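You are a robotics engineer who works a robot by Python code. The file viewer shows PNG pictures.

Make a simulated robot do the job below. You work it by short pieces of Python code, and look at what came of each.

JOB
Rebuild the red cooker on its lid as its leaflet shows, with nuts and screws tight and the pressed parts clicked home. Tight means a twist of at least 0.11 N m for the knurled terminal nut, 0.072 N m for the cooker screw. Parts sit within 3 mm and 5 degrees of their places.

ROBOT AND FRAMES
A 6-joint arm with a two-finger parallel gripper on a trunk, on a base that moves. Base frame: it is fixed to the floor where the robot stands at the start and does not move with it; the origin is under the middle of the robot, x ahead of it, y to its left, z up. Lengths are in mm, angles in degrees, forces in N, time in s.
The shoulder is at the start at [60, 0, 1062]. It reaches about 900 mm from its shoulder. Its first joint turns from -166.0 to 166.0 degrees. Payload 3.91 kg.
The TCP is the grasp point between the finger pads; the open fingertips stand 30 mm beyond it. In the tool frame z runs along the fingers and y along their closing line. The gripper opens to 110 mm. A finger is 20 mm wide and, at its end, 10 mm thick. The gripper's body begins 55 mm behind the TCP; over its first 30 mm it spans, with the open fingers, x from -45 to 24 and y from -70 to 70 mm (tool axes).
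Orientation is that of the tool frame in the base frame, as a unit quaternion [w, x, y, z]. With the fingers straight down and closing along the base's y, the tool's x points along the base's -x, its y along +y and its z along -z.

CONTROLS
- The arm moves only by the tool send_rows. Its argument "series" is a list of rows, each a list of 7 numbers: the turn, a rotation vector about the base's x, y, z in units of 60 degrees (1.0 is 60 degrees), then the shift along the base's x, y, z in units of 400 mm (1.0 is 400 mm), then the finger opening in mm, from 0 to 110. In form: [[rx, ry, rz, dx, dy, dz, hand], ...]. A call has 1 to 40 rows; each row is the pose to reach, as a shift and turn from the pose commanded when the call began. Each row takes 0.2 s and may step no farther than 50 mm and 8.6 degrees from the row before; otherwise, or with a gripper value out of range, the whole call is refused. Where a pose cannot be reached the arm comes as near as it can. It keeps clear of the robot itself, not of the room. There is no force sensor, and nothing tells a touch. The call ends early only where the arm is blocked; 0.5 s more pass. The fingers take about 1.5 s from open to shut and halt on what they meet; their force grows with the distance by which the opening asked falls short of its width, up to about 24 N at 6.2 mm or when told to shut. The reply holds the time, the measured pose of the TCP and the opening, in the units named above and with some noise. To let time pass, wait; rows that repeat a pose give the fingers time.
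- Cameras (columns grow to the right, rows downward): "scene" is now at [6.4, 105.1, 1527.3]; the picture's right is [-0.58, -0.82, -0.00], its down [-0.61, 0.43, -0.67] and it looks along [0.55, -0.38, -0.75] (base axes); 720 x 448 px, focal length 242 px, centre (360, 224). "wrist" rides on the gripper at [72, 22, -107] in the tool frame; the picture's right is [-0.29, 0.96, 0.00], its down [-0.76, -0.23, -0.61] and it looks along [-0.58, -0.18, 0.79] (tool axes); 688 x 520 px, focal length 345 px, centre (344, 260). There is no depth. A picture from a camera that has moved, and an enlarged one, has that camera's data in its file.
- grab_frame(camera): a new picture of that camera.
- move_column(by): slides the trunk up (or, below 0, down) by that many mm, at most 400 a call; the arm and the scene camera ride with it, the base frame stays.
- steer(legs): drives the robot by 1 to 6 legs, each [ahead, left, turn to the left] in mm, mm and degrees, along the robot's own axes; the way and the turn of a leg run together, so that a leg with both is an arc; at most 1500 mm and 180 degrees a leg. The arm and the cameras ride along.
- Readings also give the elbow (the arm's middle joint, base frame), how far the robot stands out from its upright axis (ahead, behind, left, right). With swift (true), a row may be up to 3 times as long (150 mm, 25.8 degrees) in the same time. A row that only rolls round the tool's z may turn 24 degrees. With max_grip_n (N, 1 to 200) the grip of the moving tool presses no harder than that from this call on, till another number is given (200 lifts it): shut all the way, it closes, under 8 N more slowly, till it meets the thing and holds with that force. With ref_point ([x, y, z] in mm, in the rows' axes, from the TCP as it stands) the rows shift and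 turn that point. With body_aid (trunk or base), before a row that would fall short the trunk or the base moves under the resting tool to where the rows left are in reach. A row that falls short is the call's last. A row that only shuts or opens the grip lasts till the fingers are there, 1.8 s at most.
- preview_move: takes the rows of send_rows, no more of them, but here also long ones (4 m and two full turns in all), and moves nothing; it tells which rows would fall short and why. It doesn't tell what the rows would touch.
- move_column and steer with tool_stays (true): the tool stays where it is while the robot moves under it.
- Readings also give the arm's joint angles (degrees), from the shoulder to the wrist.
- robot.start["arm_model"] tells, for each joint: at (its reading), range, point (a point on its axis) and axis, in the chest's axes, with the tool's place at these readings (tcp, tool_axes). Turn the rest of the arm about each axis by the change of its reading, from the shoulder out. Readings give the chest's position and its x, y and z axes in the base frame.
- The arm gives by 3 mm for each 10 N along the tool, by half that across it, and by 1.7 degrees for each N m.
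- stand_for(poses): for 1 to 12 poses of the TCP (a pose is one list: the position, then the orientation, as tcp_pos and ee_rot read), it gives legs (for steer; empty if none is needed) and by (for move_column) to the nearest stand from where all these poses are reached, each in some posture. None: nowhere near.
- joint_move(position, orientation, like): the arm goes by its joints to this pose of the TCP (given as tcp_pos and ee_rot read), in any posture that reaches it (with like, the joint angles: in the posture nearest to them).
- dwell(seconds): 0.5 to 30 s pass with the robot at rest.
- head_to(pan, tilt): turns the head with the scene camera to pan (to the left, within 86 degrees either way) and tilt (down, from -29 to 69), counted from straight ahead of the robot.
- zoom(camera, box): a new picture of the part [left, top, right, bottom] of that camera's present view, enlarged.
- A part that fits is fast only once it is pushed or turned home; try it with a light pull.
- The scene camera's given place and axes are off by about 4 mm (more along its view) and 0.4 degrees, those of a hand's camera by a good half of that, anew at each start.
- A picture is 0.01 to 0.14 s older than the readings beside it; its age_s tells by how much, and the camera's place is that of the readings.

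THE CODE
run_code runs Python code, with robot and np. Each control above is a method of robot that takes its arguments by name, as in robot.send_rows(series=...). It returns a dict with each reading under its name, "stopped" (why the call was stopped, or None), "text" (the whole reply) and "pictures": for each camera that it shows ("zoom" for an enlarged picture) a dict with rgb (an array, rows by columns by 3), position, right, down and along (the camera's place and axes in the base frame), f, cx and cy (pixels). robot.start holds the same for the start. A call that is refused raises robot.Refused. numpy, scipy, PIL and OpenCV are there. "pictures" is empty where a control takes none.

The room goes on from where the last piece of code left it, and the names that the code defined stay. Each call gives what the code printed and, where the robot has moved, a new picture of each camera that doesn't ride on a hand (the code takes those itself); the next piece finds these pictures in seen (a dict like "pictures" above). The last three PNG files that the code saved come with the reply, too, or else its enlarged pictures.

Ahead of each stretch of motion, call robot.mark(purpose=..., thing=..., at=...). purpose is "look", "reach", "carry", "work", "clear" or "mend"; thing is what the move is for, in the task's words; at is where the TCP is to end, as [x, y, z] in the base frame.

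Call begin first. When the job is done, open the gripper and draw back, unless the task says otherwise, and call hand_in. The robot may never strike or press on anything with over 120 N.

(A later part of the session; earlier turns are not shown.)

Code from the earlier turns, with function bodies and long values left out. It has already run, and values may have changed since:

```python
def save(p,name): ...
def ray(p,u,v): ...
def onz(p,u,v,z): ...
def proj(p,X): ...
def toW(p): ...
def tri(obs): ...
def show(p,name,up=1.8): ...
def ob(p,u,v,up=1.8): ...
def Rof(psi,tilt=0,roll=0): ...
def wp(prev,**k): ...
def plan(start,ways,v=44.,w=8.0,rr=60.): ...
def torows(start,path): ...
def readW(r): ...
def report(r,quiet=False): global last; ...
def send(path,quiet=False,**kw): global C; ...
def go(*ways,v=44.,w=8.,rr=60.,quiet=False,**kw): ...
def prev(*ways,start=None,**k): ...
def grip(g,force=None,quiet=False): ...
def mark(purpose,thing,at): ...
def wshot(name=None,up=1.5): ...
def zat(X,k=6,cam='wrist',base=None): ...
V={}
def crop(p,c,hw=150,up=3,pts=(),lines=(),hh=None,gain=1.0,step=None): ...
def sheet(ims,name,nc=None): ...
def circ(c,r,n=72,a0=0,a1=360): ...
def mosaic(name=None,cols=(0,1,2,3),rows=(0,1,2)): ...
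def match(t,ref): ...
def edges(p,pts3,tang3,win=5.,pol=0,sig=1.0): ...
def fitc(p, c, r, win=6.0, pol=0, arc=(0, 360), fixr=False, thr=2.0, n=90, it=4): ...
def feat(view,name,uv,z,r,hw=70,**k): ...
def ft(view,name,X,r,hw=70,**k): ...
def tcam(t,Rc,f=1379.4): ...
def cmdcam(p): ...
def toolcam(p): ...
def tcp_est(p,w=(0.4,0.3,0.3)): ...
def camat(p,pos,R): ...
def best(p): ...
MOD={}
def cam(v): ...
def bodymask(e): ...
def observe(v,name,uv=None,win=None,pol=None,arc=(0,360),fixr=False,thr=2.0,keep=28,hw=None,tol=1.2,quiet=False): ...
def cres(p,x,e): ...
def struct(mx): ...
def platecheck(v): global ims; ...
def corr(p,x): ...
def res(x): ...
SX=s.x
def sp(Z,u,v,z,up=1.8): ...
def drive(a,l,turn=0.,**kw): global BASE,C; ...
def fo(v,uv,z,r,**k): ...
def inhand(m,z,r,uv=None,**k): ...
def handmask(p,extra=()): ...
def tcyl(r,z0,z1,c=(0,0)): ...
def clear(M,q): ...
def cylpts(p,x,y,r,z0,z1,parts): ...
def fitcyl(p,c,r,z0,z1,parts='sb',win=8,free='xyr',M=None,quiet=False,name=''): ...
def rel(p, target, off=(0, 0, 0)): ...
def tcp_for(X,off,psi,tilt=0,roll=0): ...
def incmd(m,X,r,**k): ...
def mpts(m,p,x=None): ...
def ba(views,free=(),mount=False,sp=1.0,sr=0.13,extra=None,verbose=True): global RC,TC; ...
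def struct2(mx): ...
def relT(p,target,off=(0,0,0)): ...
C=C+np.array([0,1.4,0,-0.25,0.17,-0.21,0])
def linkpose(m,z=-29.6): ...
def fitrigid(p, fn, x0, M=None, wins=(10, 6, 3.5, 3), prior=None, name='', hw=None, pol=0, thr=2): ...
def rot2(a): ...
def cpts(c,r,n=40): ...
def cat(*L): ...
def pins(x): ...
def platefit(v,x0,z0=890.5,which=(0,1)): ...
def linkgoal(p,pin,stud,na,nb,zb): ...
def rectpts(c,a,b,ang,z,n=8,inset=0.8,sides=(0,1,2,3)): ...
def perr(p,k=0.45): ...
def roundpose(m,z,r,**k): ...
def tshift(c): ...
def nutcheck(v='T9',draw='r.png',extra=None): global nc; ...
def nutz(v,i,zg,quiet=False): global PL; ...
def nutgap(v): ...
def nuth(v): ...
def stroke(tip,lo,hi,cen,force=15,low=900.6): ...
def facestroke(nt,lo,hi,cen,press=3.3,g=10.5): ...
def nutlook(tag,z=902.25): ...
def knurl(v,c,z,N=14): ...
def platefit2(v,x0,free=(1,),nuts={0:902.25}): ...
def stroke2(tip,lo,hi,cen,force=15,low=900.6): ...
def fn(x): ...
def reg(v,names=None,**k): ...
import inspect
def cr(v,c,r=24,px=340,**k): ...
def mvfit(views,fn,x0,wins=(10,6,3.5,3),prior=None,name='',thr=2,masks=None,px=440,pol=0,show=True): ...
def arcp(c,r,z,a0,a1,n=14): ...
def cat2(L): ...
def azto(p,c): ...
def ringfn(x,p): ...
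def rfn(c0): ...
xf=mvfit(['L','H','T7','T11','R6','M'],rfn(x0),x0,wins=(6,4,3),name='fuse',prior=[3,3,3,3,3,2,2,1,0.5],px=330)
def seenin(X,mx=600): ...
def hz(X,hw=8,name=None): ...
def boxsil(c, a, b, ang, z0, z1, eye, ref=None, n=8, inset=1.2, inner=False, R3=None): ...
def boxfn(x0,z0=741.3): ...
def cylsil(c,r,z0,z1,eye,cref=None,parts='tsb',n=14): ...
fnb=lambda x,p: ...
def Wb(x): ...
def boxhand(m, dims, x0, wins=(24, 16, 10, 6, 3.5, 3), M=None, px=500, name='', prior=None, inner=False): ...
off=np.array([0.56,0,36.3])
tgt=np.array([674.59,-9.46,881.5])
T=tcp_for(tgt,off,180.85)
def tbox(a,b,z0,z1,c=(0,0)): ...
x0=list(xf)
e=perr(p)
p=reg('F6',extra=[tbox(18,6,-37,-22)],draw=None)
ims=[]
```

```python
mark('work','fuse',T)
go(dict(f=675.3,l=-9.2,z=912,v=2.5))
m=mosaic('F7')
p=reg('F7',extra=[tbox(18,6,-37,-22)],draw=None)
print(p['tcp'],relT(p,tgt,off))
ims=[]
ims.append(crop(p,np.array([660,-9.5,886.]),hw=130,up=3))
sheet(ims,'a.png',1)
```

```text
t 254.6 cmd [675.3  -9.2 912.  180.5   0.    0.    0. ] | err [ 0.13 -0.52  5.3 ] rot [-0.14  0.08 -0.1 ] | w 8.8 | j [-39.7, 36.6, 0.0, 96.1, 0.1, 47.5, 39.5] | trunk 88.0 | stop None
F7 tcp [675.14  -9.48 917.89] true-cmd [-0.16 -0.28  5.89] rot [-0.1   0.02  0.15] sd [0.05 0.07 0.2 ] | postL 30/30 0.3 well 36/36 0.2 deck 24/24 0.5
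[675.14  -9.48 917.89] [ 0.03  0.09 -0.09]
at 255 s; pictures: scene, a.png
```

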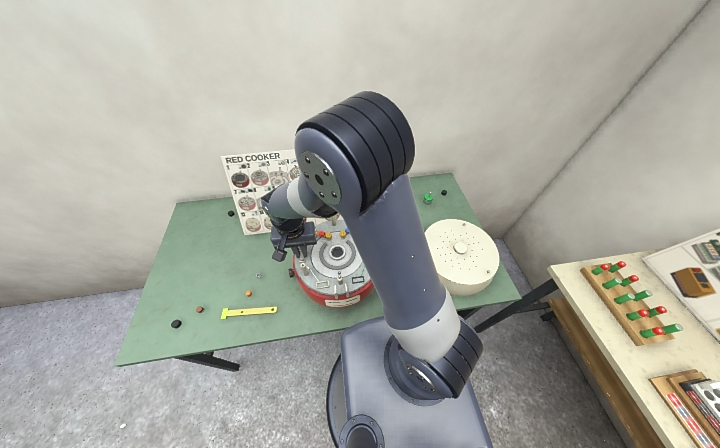

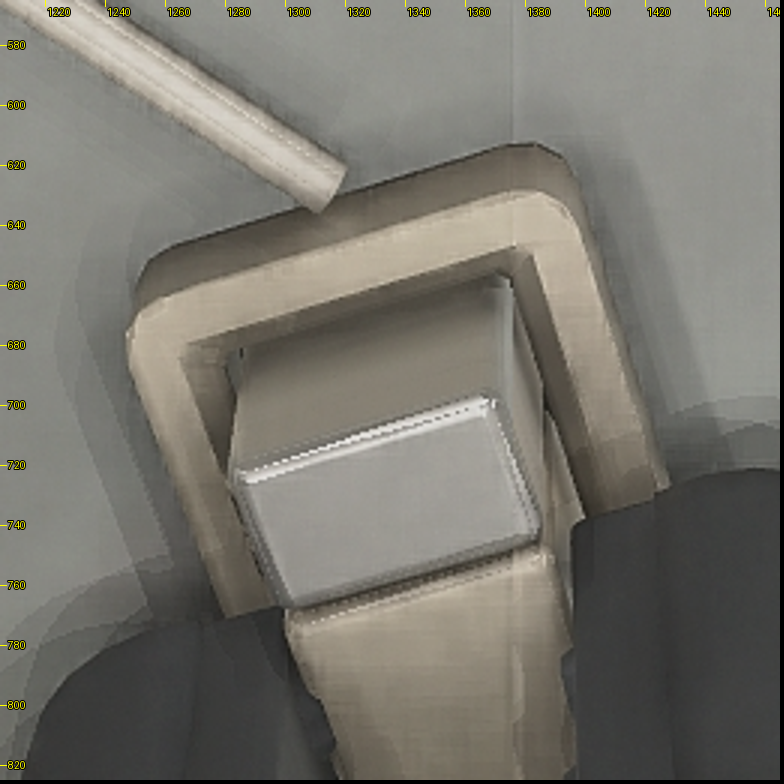

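```python
go(dict(z=919.6,v=5))
m=mosaic('F8')
p=reg('F8',extra=[tbox(18,6,-37,-22)],draw=None)
print(p['tcp'],relT(p,tgt,off))
ims.append(crop(p,np.array([660,-9.5,886.]),hw=130,up=3))
sheet(ims,'a.png',2)
```

```text
t 255.6 cmd [675.3  -9.2 919.6 180.5   0.    0.    0. ] | err [ 0.04 -0.57 -2.3 ] rot [ 0.   0.  -0.1] | w 8.8 | j [-39.7, 36.3, 0.0, 96.4, 0.2, 47.3, 39.4] | trunk 88.0 | stop None
F8 tcp [675.12  -9.49 918.01] true-cmd [-0.18 -0.29 -1.59] rot [-0.03 -0.04  0.13] sd [0.05 0.06 0.19] | postL 30/30 0.3 well 35/36 0.2 deck 24/24 0.2
[675.12  -9.49 918.01] [-0.    0.05 -0.21]
at 256 s; pictures: scene, a.png
```

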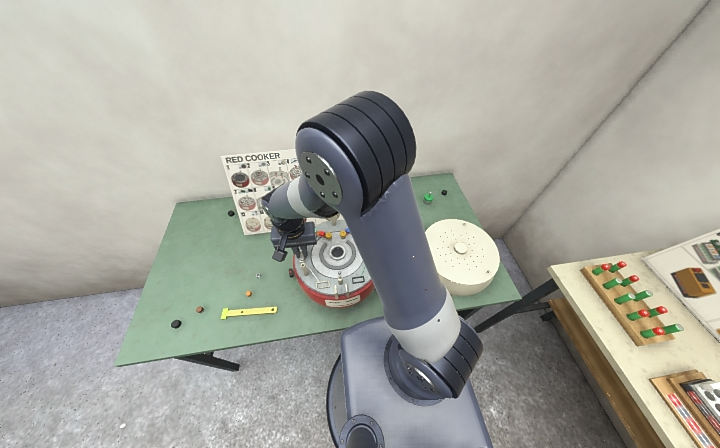

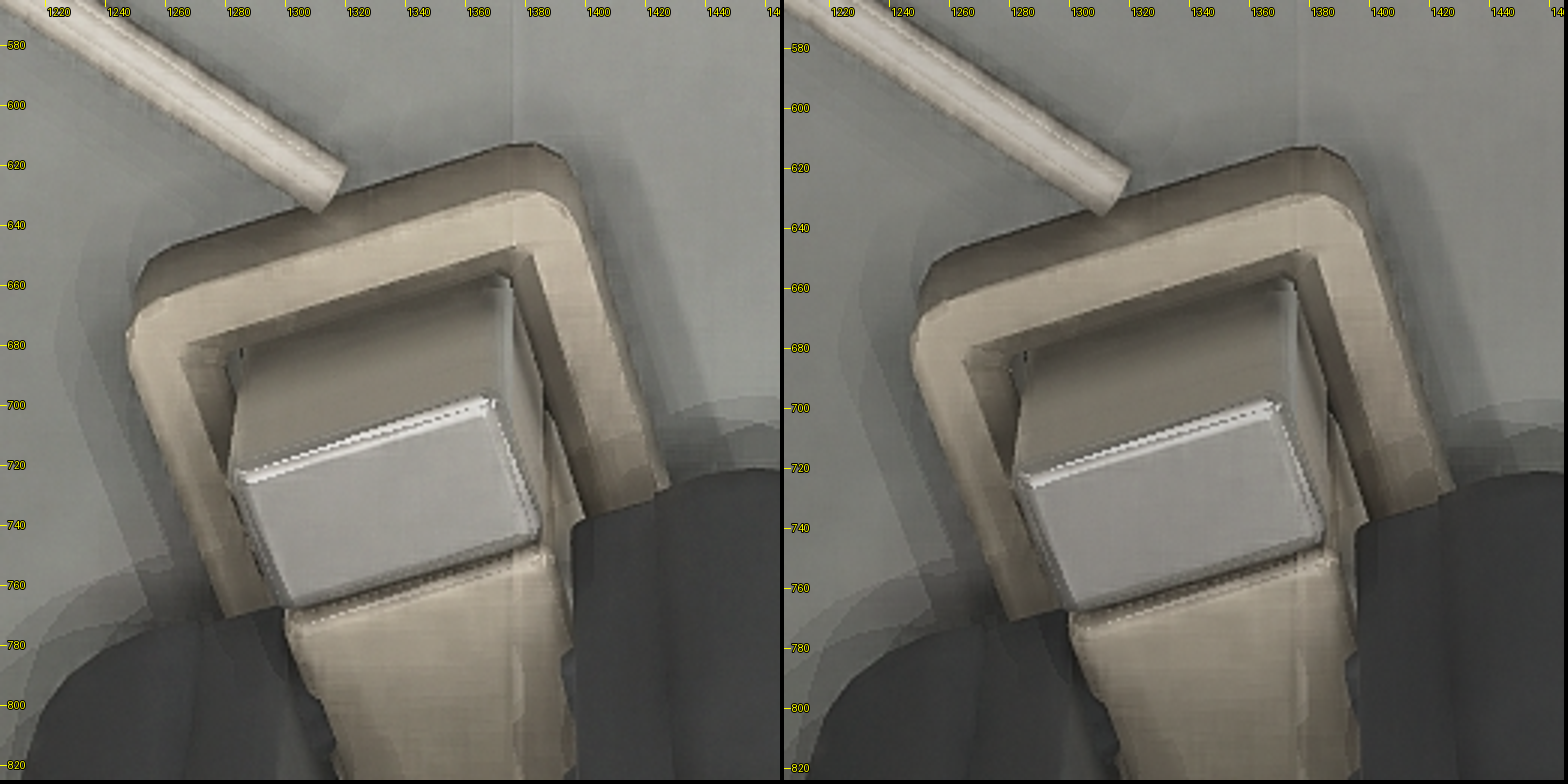

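```python
mark('clear','fuse',[675,-9,965])
go(dict(z=918.6,g=20),quiet=True)
W_=[dict(z=965,v=35,g=24),dict(f=660,l=70,z=972,psi=187,g=30),dict(f=612,l=300,z=890,psi=207,g=32),dict(f=604,l=340,z=815,psi=210,v=35)]
prev(*W_)
go(W_[0],quiet=True) if False else None
```

```text
13 rows: every row is in reach
at 256 s; pictures: scene
```

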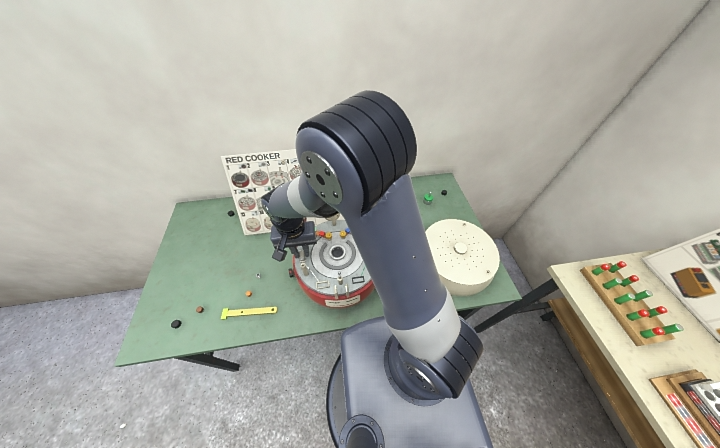

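```python
mark('reach','brown cylinder (thermal cut-out)',[604,340,777])
go(*W_)
m=mosaic('G1',cols=(1,2),rows=(0,1))
ims=[]
fnb=lambda x,p: cat2([cylsil(x[:2],x[2],746.3,741.3+x[3],p['position'],parts='ts'),cylsil(x[:2],x[4],741.3,744.3,p['position'],parts='b')])
x=mvfit(['G1'],fnb,[604,340,8.7,14,9.1],wins=(24,16,10,6,4,3),name='brown',px=600)
sheet(ims,'a.png',1); print(cam('G1')['tcp'])
```

```text
t 259.5 cmd [604. 340. 815. 210.   0.   0.  32.] | err [0.69 1.89 0.9 ] rot [-0.1  -0.05 -0.02] | w 31.4 | j [-67.8, 80.7, 0.0, 26.6, -0.1, 72.7, 38.2] | trunk 88.0 | stop None
code116:7: RuntimeWarning: invalid value encountered in arccos
  d=np.array(eye[:2])-np.array(cref[:2]); a=np.degrees(np.arctan2(d[1],d[0])); al=np.degrees(np.arccos(min(0.99,r/np.linalg.norm(d)))); L=[]
brown [604.6  338.44   9.15   9.34   9.24] inl 42/42 med 0.25
[604.19 340.68 815.39]
at 260 s; pictures: scene, a.png
```

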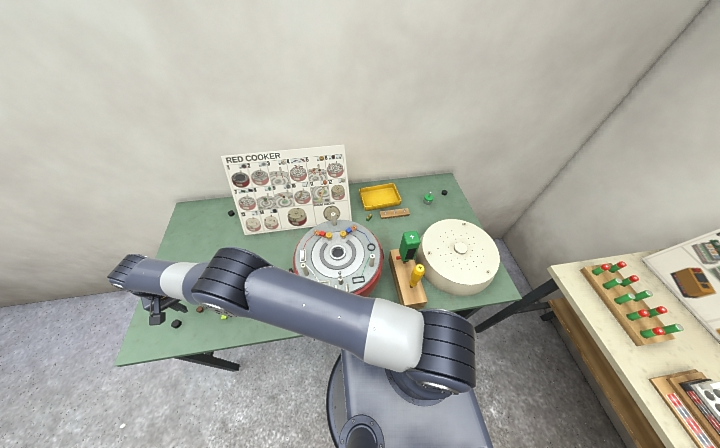

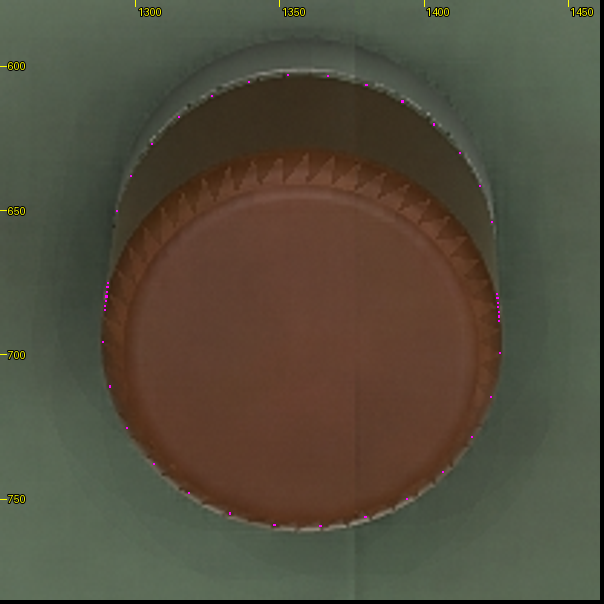

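```python
ims=[]
fnb=lambda x,p: cat2([cylsil(x[:2],x[2],746.3,741.3+x[3],p['position'],parts='t'),cylsil(x[:2],x[2],741.3+x[4],744.3,p['position'],parts='b'),cylsil(x[:2],x[2],741.3,744.3,p['position'],parts='b')])
p=cam('G1'); c=p['position']+(np.array([604.6,338.44,741.3])-p['position'])*(1-4/183)
x=mvfit(['G1'],fnb,[c[0],c[1],8.95,13.3,4],wins=(5,4,3),name='brown',px=600,thr=1)
sheet(ims,'a.png',1)
```

```text
brown [603.14 338.14   9.02  12.64   3.5 ] inl 34/37 med 0.24
at 260 s; pictures: a.png
```

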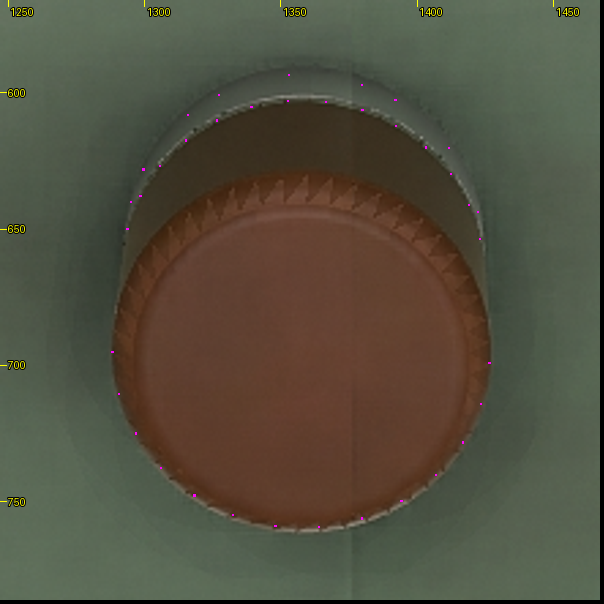

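```python
go(dict(f=603.0,l=337.9,z=777.0,g=28,v=25))
m=mosaic('G2',cols=(1,2),rows=(1,))
def cylhand(m,r,h,x0,parts='tsb',wins=(20,14,9,6,3.5,3),px=500,name='',M=None,prior=None,zlo=0):
    q=toolcam(m)
    fn=lambda x,p: cylsil(x[:2],r,x[2]+zlo,x[2]+h,p['position'],cref=x0[:2],parts=parts,n=20)
    return mvfit([q],fn,x0,wins=wins,masks=[handmask(m) if M is None else M],px=px,name=name,prior=prior)
ims=[]
x=cylhand(m,9.0,12.64,[0,0,-35.8],zlo=3.5,name='brown in hand'); sheet(ims,'a.png',1)
```

```text
t 260.8 cmd [603.  337.9 777.  210.    0.    0.   28. ] | err [0.86 1.21 2.  ] rot [-0.26 -0.01 -0.02] | w 28.3 | j [-67.8, 84.3, 0.0, 25.7, -0.1, 70.0, 38.2] | trunk 88.0 | stop None
brown in hand [  0.97  -0.13 -35.64] inl 47/52 med 0.47
at 261 s; pictures: scene, a.png
```

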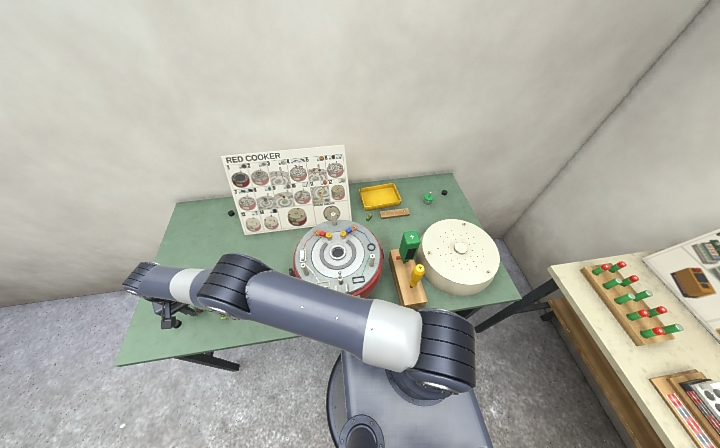

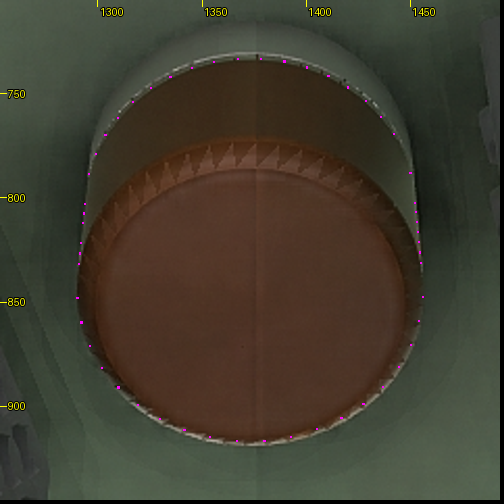

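```python
grip(0)
m=mosaic('G3',cols=(1,2),rows=(1,))
ims=[]
x=cylhand(m,9.0,12.64,[0.9,0,-35.8],zlo=3.5,wins=(8,5,3),name='brown in hand')
off=np.array([0.7,0,36.3]); tgt=np.array([677.73,-219.1,881.6])
T=tcp_for(tgt,off,210); print(T)
mark('carry','brown cylinder (thermal cut-out)',T)
go(dict(z=815,v=35),dict(f=625,l=230,z=930),dict(f=650,l=90,z=992),dict(f=675,l=-190,z=992),dict(f=T[0],l=T[1],z=968),dict(z=938,v=25))
m=mosaic('G4')
p=reg('G4',extra=[tcyl(10,-37,-22)],draw='r.png')
print(p['tcp'],relT(p,tgt,off))
x=cylhand(m,9.0,12.64,[0.9,0,-35.8],zlo=3.5,wins=(8,5,3),name='brown in hand')
ims.append(crop(p,np.array([677.7,-219.1,890.]),hw=150,up=500/300,lines=[(circ(np.array([677.73,-219.1,885.78]),12.93,60),0)]))
sheet(ims,'a.png',3)
```

```text
t 261.3 cmd [603.  337.9 777.  210.    0.    0.    0. ] | err [1.09 0.99 2.3 ] rot [ 0.    0.   -0.02] | w 16.6 | j [-67.8, 84.1, 0.0, 26.2, 0.0, 69.6, 38.1] | trunk 88.0 | stop None
brown in hand [  1.     0.13 -35.95] inl 20/21 med 0.33
[ 678.34 -218.75  917.9 ]
t 265.5 cmd [ 678.34 -218.75  938.    210.      0.      0.      0.  ] | err [ 1.59 -0.24 -1.2 ] rot [ 0.    0.   -0.02] | w 16.5 | j [-10.3, 23.9, 0.0, 112.7, 0.0, 43.3, -19.4] | trunk 88.0 | stop None
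G4 tcp [ 679.21 -218.38  937.01] true-cmd [ 0.87  0.37 -0.99] rot [0.03 0.05 0.2 ] sd [0.02 0.07 0.21] | postR 30/30 0.0 well 51/51 0.3 deck 19/19 0.3
[ 679.21 -218.38  937.01] [ -0.85  -0.39 -19.11]
brown in hand [  0.71   0.11 -36.28] inl 20/20 med 0.19
at 266 s; pictures: scene, r.png, a.png
```

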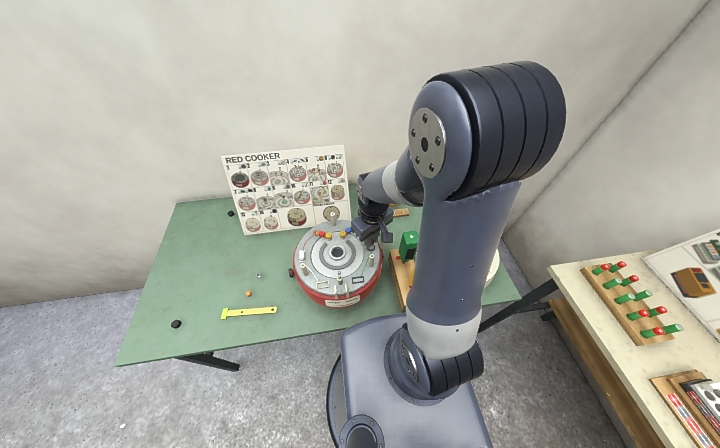

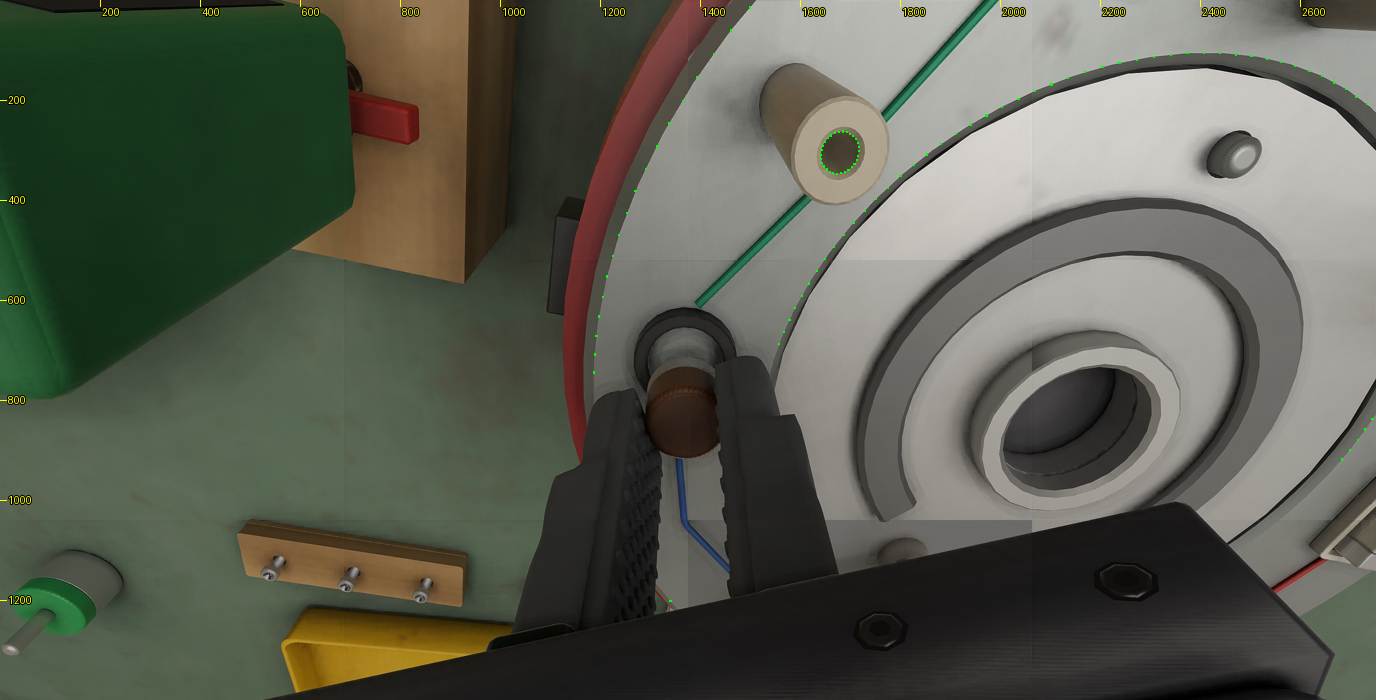

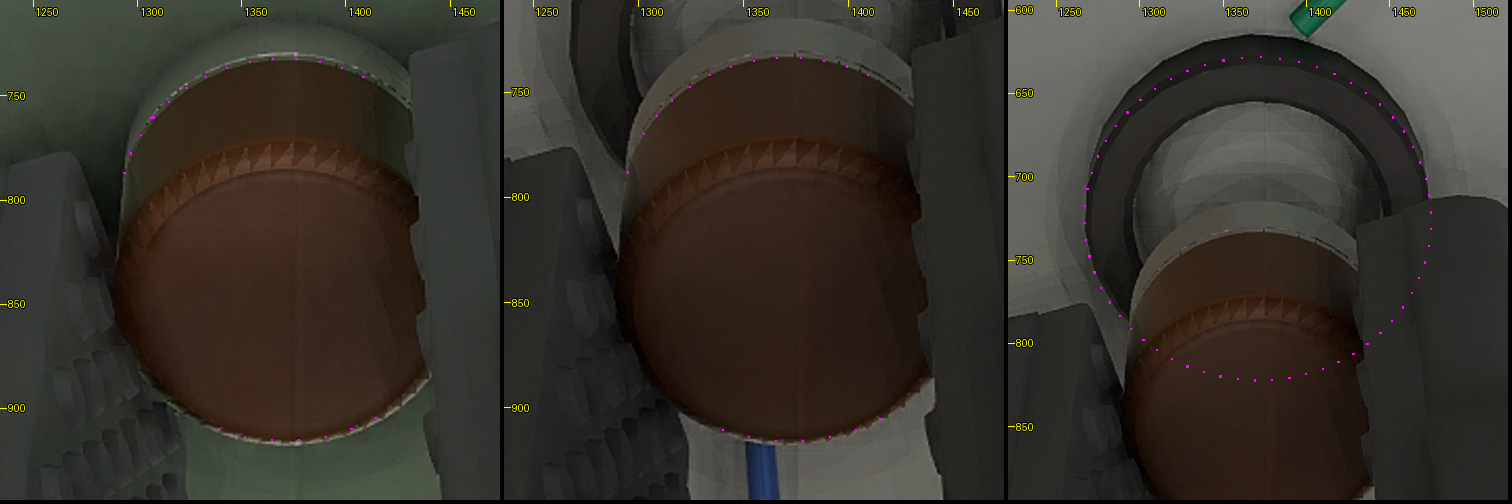

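```python
e=perr(p); print(e)
go(dict(f=T[0]-e[0],l=T[1]-e[1],z=925,v=10),dict(z=920,v=3))
m=mosaic('G5')
p=reg('G5',extra=[tcyl(10,-37,-22)],draw=None)
print(p['tcp'],relT(p,tgt,off))
ims=[]
ims.append(crop(p,np.array([677.7,-219.1,888.]),hw=150,up=2.5))
sheet(ims,'a.png',1)
```

```text
[ 0.23  0.17 -0.33]
t 266.9 cmd [ 678.11 -218.92  920.    210.      0.      0.      0.  ] | err [ 0.97 -0.62  0.5 ] rot [ 0.1   0.05 -0.25] | w 16.5 | j [-10.1, 26.4, 0.0, 113.3, 0.2, 40.4, -19.7] | trunk 88.0 | stop None
G5 tcp [ 679.23 -218.89  920.69] true-cmd [1.12 0.02 0.69] rot [0.08 0.18 0.21] sd [0.04 0.07 0.22] | postR 30/30 0.2 well 39/39 0.3 deck 17/17 0.3
[ 679.23 -218.89  920.69] [-0.78  0.09 -2.79]
at 267 s; pictures: scene, a.png
```

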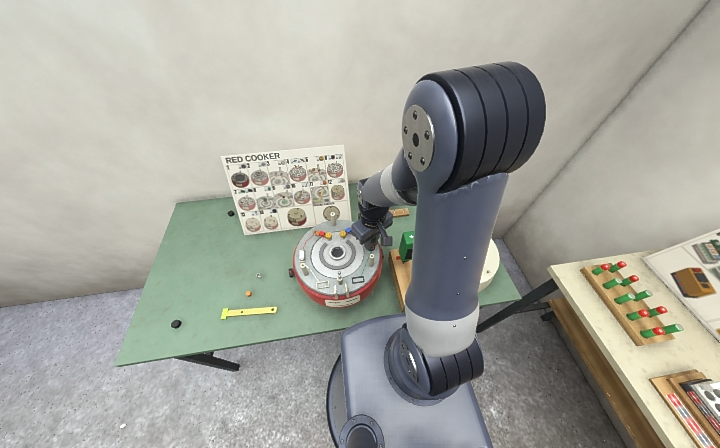

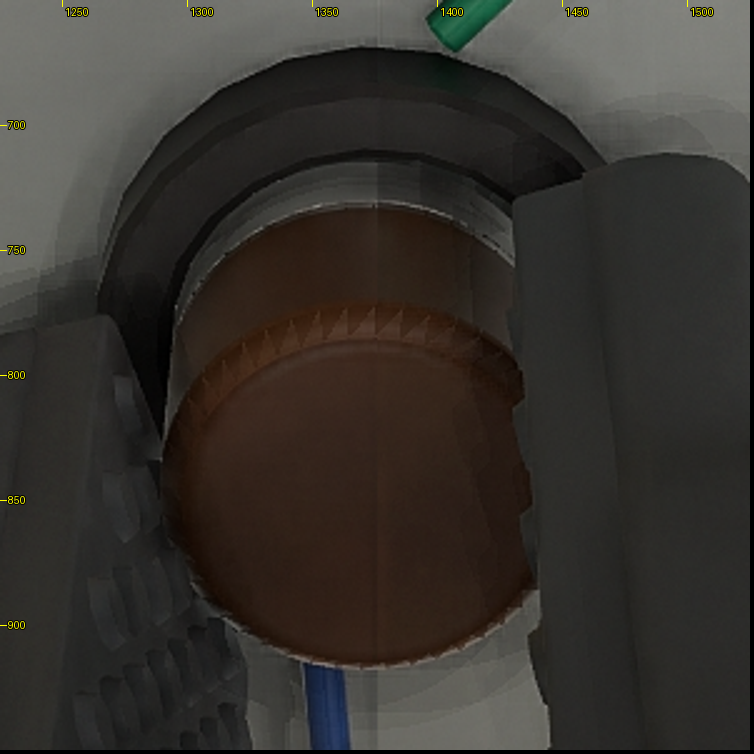

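```python
mark('work','brown cylinder (thermal cut-out)',T)
go(dict(f=678.0,l=-218.9,z=912,v=2.5))
m=mosaic('G6')
p=reg('G6',extra=[tcyl(10,-37,-22)],draw=None)
print(p['tcp'],relT(p,tgt,off))
ims.append(crop(p,np.array([677.7,-219.1,888.]),hw=150,up=2.5))
x=cylhand(m,9.0,12.64,[0.7,0,-36.3],zlo=3.5,wins=(8,5,3),name='brown in hand'); ims.pop()
sheet(ims,'a.png',2)
```

```text
t 268.0 cmd [ 678.  -218.9  912.   210.     0.     0.     0. ] | err [0.54 0.21 6.2 ] rot [ 0.11 -0.2  -0.02] | w 16.5 | j [-10.2, 26.7, 0.0, 113.5, 0.1, 39.5, -19.6] | trunk 88.0 | stop None
G6 tcp [ 678.53 -218.63  918.7 ] true-cmd [0.53 0.27 6.7 ] rot [ 0.12 -0.08  0.16] sd [0.05 0.06 0.22] | postR 30/30 0.0 well 35/35 0.3 deck 17/17 0.4
[ 678.53 -218.63  918.7 ] [-0.24 -0.2  -0.8 ]
brown in hand [  1.48  -0.04 -35.04] inl 14/18 med 0.24
at 268 s; pictures: scene, a.png
```

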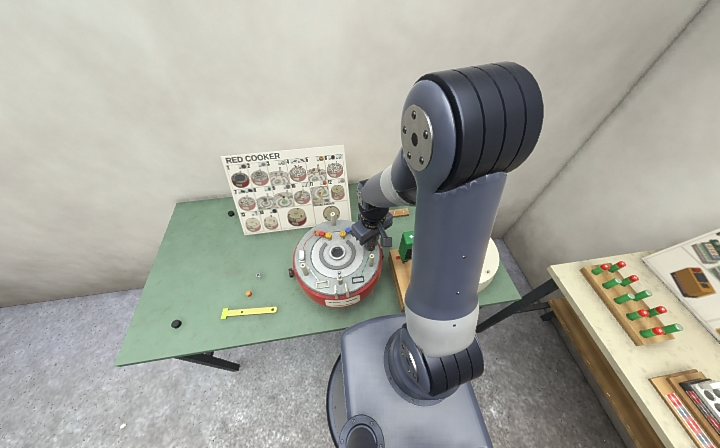

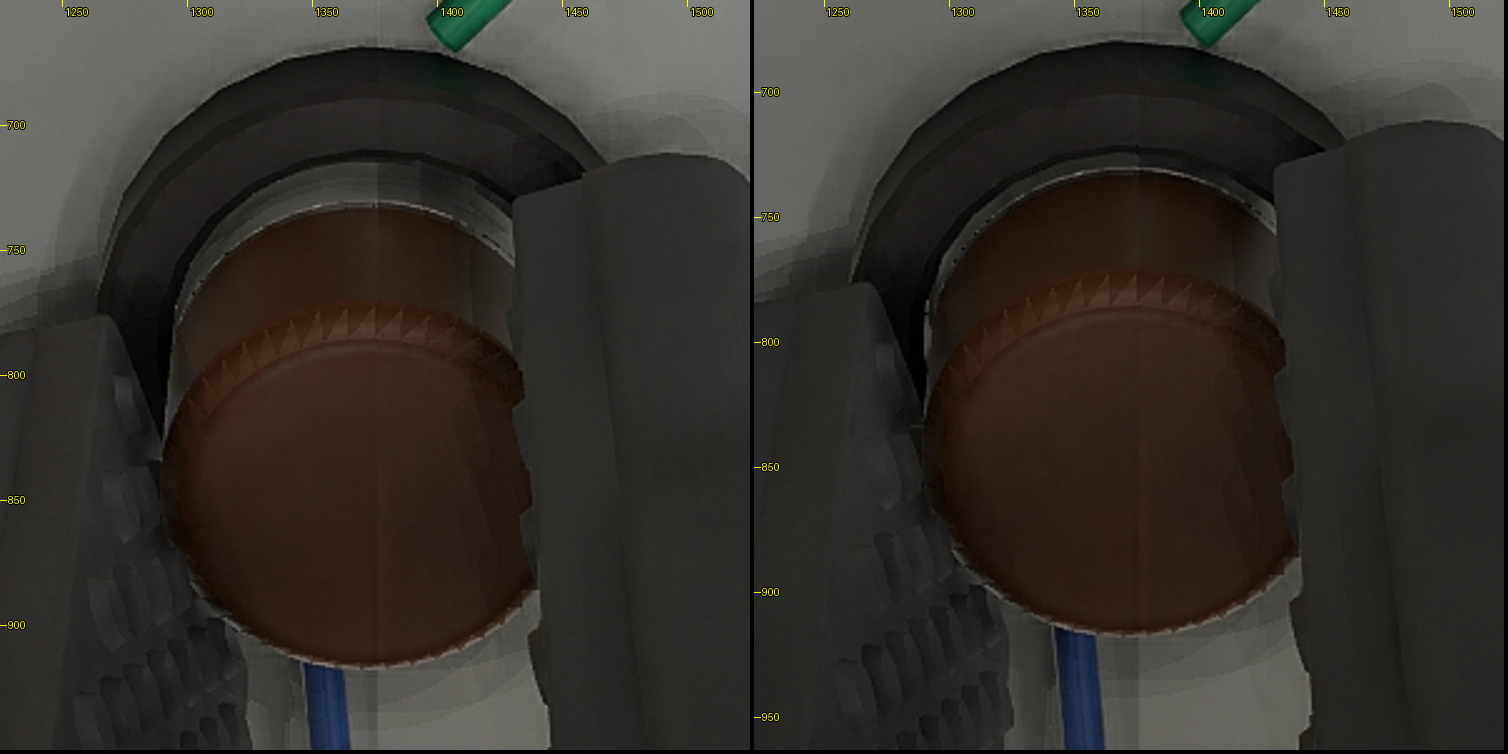

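```python
go(dict(z=920.5,v=5))
m=mosaic('G7')
p=reg('G7',extra=[tcyl(10,-37,-22)],draw=None)
ims=ims[1:]
ims.append(crop(p,np.array([677.7,-219.1,888.]),hw=150,up=2.5))
sheet(ims,'a.png',2)
```

```text
t 268.9 cmd [ 678.  -218.9  920.5  210.     0.     0.     0. ] | err [ 0.54  0.21 -2.3 ] rot [ 0.11 -0.2  -0.02] | w 16.5 | j [-10.2, 26.4, 0.0, 113.6, 0.1, 39.7, -19.6] | trunk 88.0 | stop None
G7 tcp [ 678.58 -218.64  918.84] true-cmd [ 0.58  0.26 -1.66] rot [ 0.1  -0.06  0.18] sd [0.05 0.06 0.21] | postR 30/30 0.2 well 35/35 0.3 deck 17/17 0.3
at 269 s; pictures: scene, a.png
```

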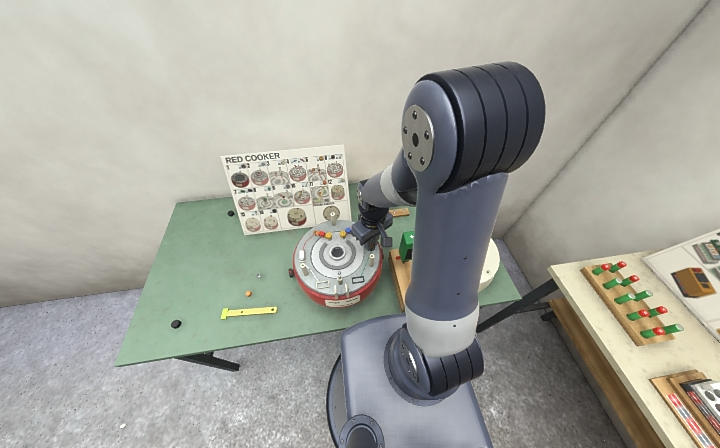

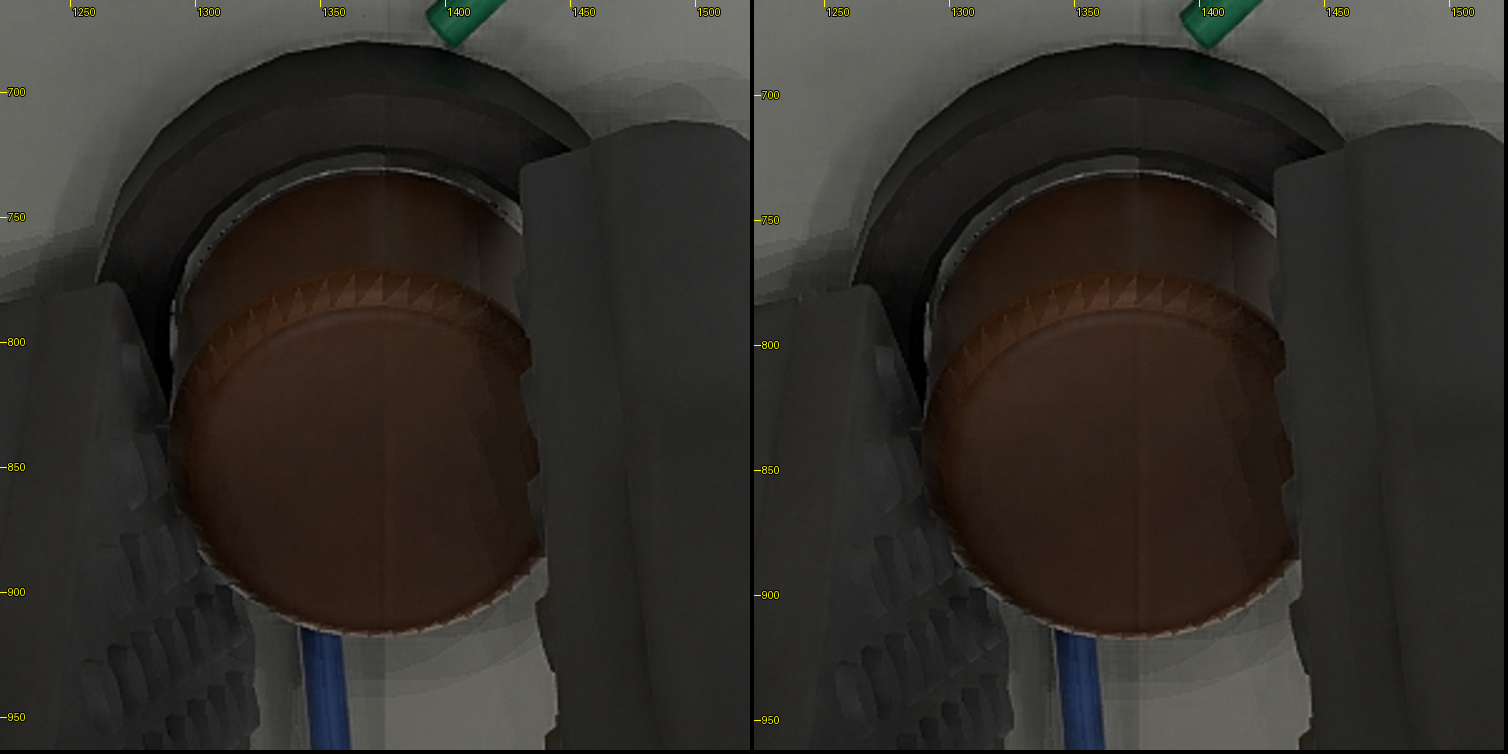

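```python
ims=[]
for v in ['T9','T8','S3']:
    p=cam(v); cr(v,(900,-200,770),r=90,px=440)
g=corr(toW(robot.grab_frame(camera='scene')['pictures']['scene']),SX)
sheet(ims,'a.png',3)
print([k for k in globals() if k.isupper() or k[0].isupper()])
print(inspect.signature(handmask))
```

```text
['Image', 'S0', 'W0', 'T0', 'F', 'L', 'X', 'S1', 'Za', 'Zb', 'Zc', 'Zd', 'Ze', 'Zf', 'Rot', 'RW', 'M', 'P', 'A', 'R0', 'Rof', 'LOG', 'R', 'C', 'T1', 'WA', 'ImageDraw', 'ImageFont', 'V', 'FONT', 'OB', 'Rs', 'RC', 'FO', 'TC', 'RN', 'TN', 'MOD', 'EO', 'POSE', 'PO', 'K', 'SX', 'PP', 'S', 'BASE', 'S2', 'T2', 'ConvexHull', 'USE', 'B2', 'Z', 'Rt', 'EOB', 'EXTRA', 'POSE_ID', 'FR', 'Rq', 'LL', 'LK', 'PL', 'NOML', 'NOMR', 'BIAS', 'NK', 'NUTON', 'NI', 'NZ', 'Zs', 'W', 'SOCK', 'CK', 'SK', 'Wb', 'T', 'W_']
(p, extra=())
at 269 s; pictures: a.png
```

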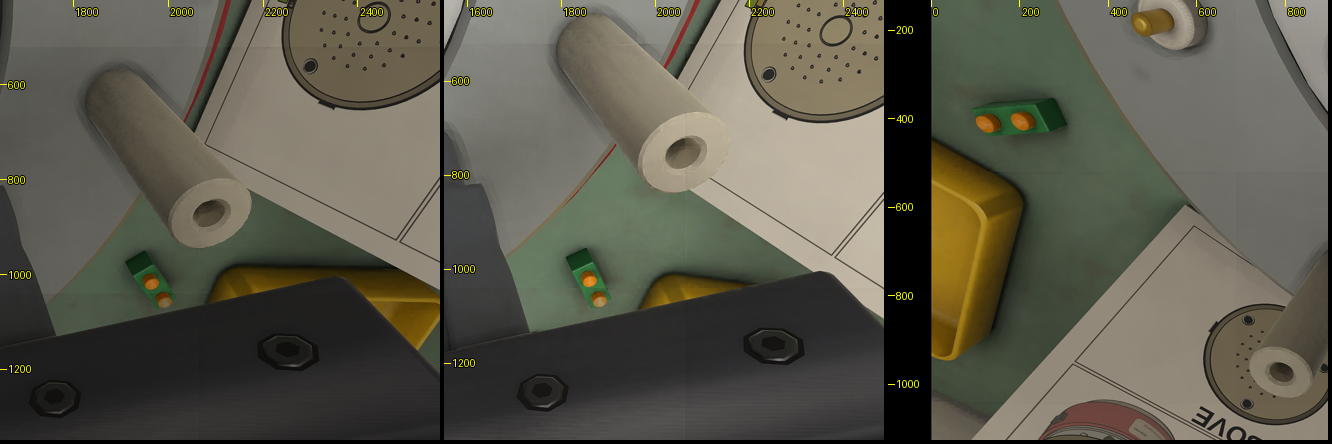

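```python
def ray(p,u,v):
    d=p['along']+p['right']*(u-p['cx'])/p['f']+p['down']*(v-p['cy'])/p['f']; return d/np.linalg.norm(d)
pS=cam('S3'); print('corner',onz(pS,575,598,742))
pT=cam('T9')
n1=np.cross(ray(pS,575,598),ray(pS,95,1122)); n2=np.cross(ray(pT,2180,830),ray(pT,2570,1030))
for z in (742,800,833,863,900,1000):
    print(np.linalg.solve(np.array([n1,n2,[0,0,1]]),[n1@pS['position'],n2@pT['position'],z]))
pz=hz(C[:3]+[0,0,80],hw=45)
Rt_=Rof(*C[3:6])
def tl(pts): return np.array([C[:3]+Rt_@np.array(q,float) for q in pts])
rect=lambda z: tl([[x,y,z] for x in np.linspace(-45,24,15) for y in (-70,70)]+[[x,y,z] for y in np.linspace(-70,70,29) for x in (-45,24)])
ims=[crop(pz,C[:3]+[0,0,80],hw=224,up=2,lines=[(rect(-55),0),(rect(-85),0)])]
sheet(ims,'a.png',1)
```

```text
Traceback (most recent call last):
  File "code135", line 3, in <module>
    pS=cam('S3'); print('corner',onz(pS,575,598,742))
                                 ~~~^^^^^^^^^^^^^^^^
  File "code4", line 8, in onz
    o,d=ray(p,u,v); return o+d*(z-o[2])/d[2]
    ^^^
ValueError: too many values to unpack (expected 2)
at 269 s; pictures: none, as the robot has not moved
```

```python
def ray(p,u,v):
    d=p['along']+p['right']*(u-p['cx'])/p['f']+p['down']*(v-p['cy'])/p['f']; return np.array(p['position'],float),d/np.linalg.norm(d)
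pS=cam('S3'); X_=onz(pS,575,598,742); print('corner',X_,proj(pS,X_))
pT=cam('T9'); rd=lambda p,u,v: ray(p,u,v)[1]
n1=np.cross(rd(pS,575,598),rd(pS,95,1122)); n2=np.cross(rd(pT,2180,830),rd(pT,2570,1030))
for z in (742,800,833,863,900,1000):
    print(np.linalg.solve(np.array([n1,n2,[0,0,1]]),[n1@pS['position'],n2@pT['position'],z]))
pz=hz(C[:3]+[0,0,80],hw=45)
Rt_=Rof(*C[3:6])
def tl(pts): return np.array([C[:3]+Rt_@np.array(q,float) for q in pts])
rect_=lambda z: tl([[x,y,z] for x in np.linspace(-45,24,15) for y in (-70,70)]+[[x,y,z] for y in np.linspace(-70,70,29) for x in (-45,24)])
ims=[crop(pz,C[:3]+[0,0,80],hw=224,up=2,lines=[(rect_(-55),0),(rect_(-85),0)])]
sheet(ims,'a.png',1)
```

```text
corner [ 886.97 -181.33  742.  ] [574.9  597.98]
[ 874.55 -179.47  742.  ]
[ 915.2 -180.3  800. ]
[ 938.33 -180.78  833.  ]
[ 959.35 -181.21  863.  ]
[ 985.29 -181.74  900.  ]
[1055.37 -183.17 1000.  ]
at 269 s; pictures: a.png
```

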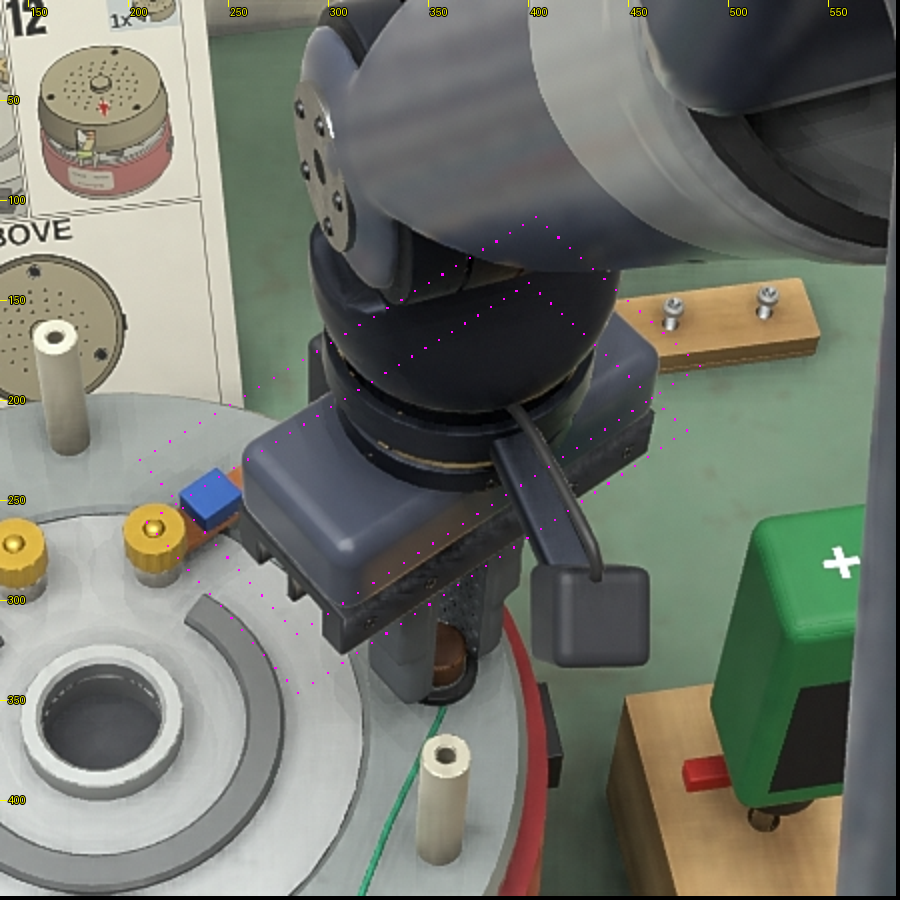

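```python
mark('clear','brown cylinder (thermal cut-out)',[678,-219,965])
go(dict(z=919.3,g=27),dict(z=919.3,g=27),quiet=True)
mark('reach','terminal block',[894.8,-253,777.5])
go(dict(z=965,v=35),dict(f=800,l=-255,z=968,psi=165),dict(f=880,l=-256,z=915,psi=140),dict(f=894.8,l=-253,z=865,psi=137),dict(z=818,v=30))
m=mosaic('H1',cols=(1,2),rows=(0,1))
ims=[]
x0=[894.8,-253,-43,14.8,5.9,13.7]
x=mvfit(['H1'],boxfn(x0),x0,wins=(20,12,8,5,3.5,3),name='block',px=600)
sheet(ims,'a.png',1); print(cam('H1').get('tcp'))
```

```text
t 273.7 cmd [ 894.8 -253.   818.   137.     0.     0.    27. ] | err [ 1.92  1.49 -0.1 ] rot [-0.21  0.15  0.46] | w 26.6 | j [-2.7, 61.2, 0.0, 69.2, -0.3, 49.6, 45.8] | trunk 88.0 | stop None
block [ 894.16 -252.84  -43.27   14.54    5.21   14.52] inl 35/41 med 0.23
[ 895.32 -252.29  817.79]
at 274 s; pictures: scene, a.png
```

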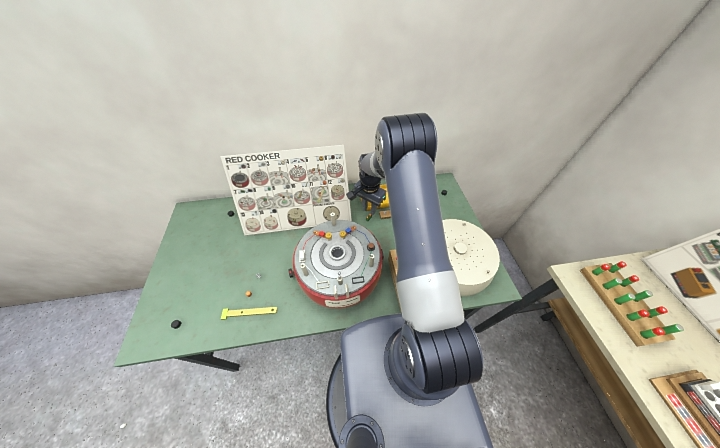

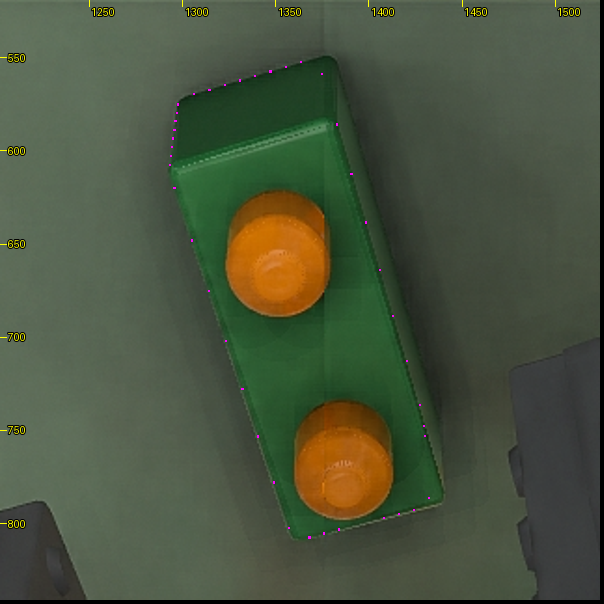

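```python
go(dict(f=894.2,l=-252.7,z=777.7,psi=136.6,g=22,v=25))
m=mosaic('H2',cols=(1,2),rows=(1,))
ims=[]
x=boxhand(m,(14.7,5.8,14.2),[0,0,0,-36.4],name='block in hand',px=600); sheet(ims,'a.png',1)
```

```text
t 274.9 cmd [ 894.2 -252.7  777.7  136.6    0.     0.    22. ] | err [-0.78 -0.27  0.6 ] rot [-0.23  0.03  0.19] | w 22.2 | j [-2.5, 65.5, 0.0, 68.8, -0.1, 45.7, 46.1] | trunk 88.0 | stop None
block in hand [ -1.08  -1.34  -0.17 -38.82] inl 33/35 med 0.42
at 275 s; pictures: scene, a.png
```

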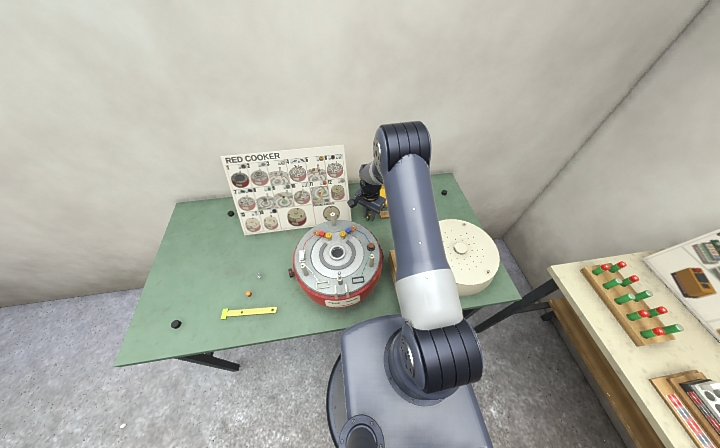

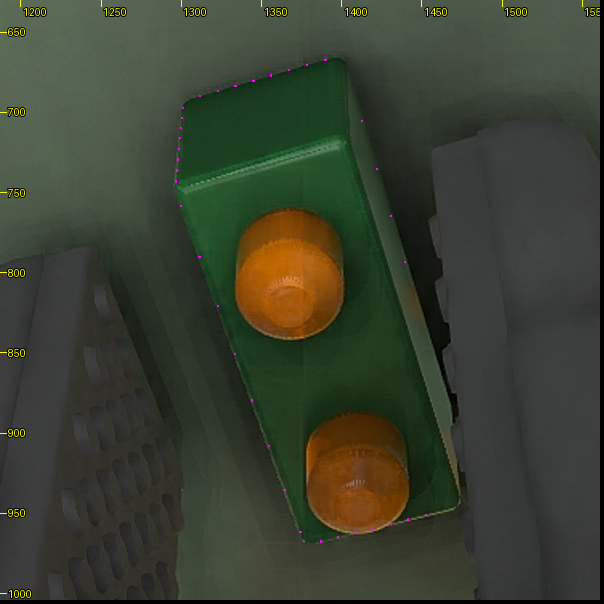

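```python
go(dict(d=tshift([0,-1.2,0]),g=16),quiet=True)
grip(0)
m=mosaic('H3',cols=(1,2),rows=(1,))
ims=[]
x=boxhand(V['H2'],(14.54,5.72,14.3),[0,-1.6,0,-36.4],name='block H2',wins=(8,5,3)); ims=[]
x=boxhand(m,(14.54,5.72,14.3),[0,0,0,-36.4],name='block in hand',wins=(14,10,6,3.5,3),px=600); sheet(ims,'a.png',1)
off=np.array([x[0],0,36.5]); tgt=np.array([575.5,-65.9,881.5]); T=tcp_for(tgt,off,90.85); print(T)
W_=[dict(z=870,v=38),dict(f=865,l=-245,z=950,psi=132),dict(f=800,l=-205,z=992,psi=122),dict(f=600,l=-80,z=992,psi=95),dict(f=T[0],l=T[1],z=972,psi=90.85),dict(z=940,v=25)]
prev(*W_)
```

```text
t 276.3 cmd [ 895.02 -251.83  777.7   136.6     0.      0.      0.  ] | err [ 0.4  -0.45 -0.3 ] rot [-0.21  0.15  0.19] | w 11.0 | j [-2.7, 65.6, 0.0, 68.5, -0.2, 46.0, 46.3] | trunk 88.0 | stop None
block H2 [ -0.43  -1.51  -0.06 -37.59] inl 32/36 med 0.51
block in hand [ -1.23   0.02  -0.18 -37.88] inl 18/20 med 0.22
[575.48 -64.67 918.  ]
15 rows: every row is in reach
at 276 s; pictures: scene, a.png
```

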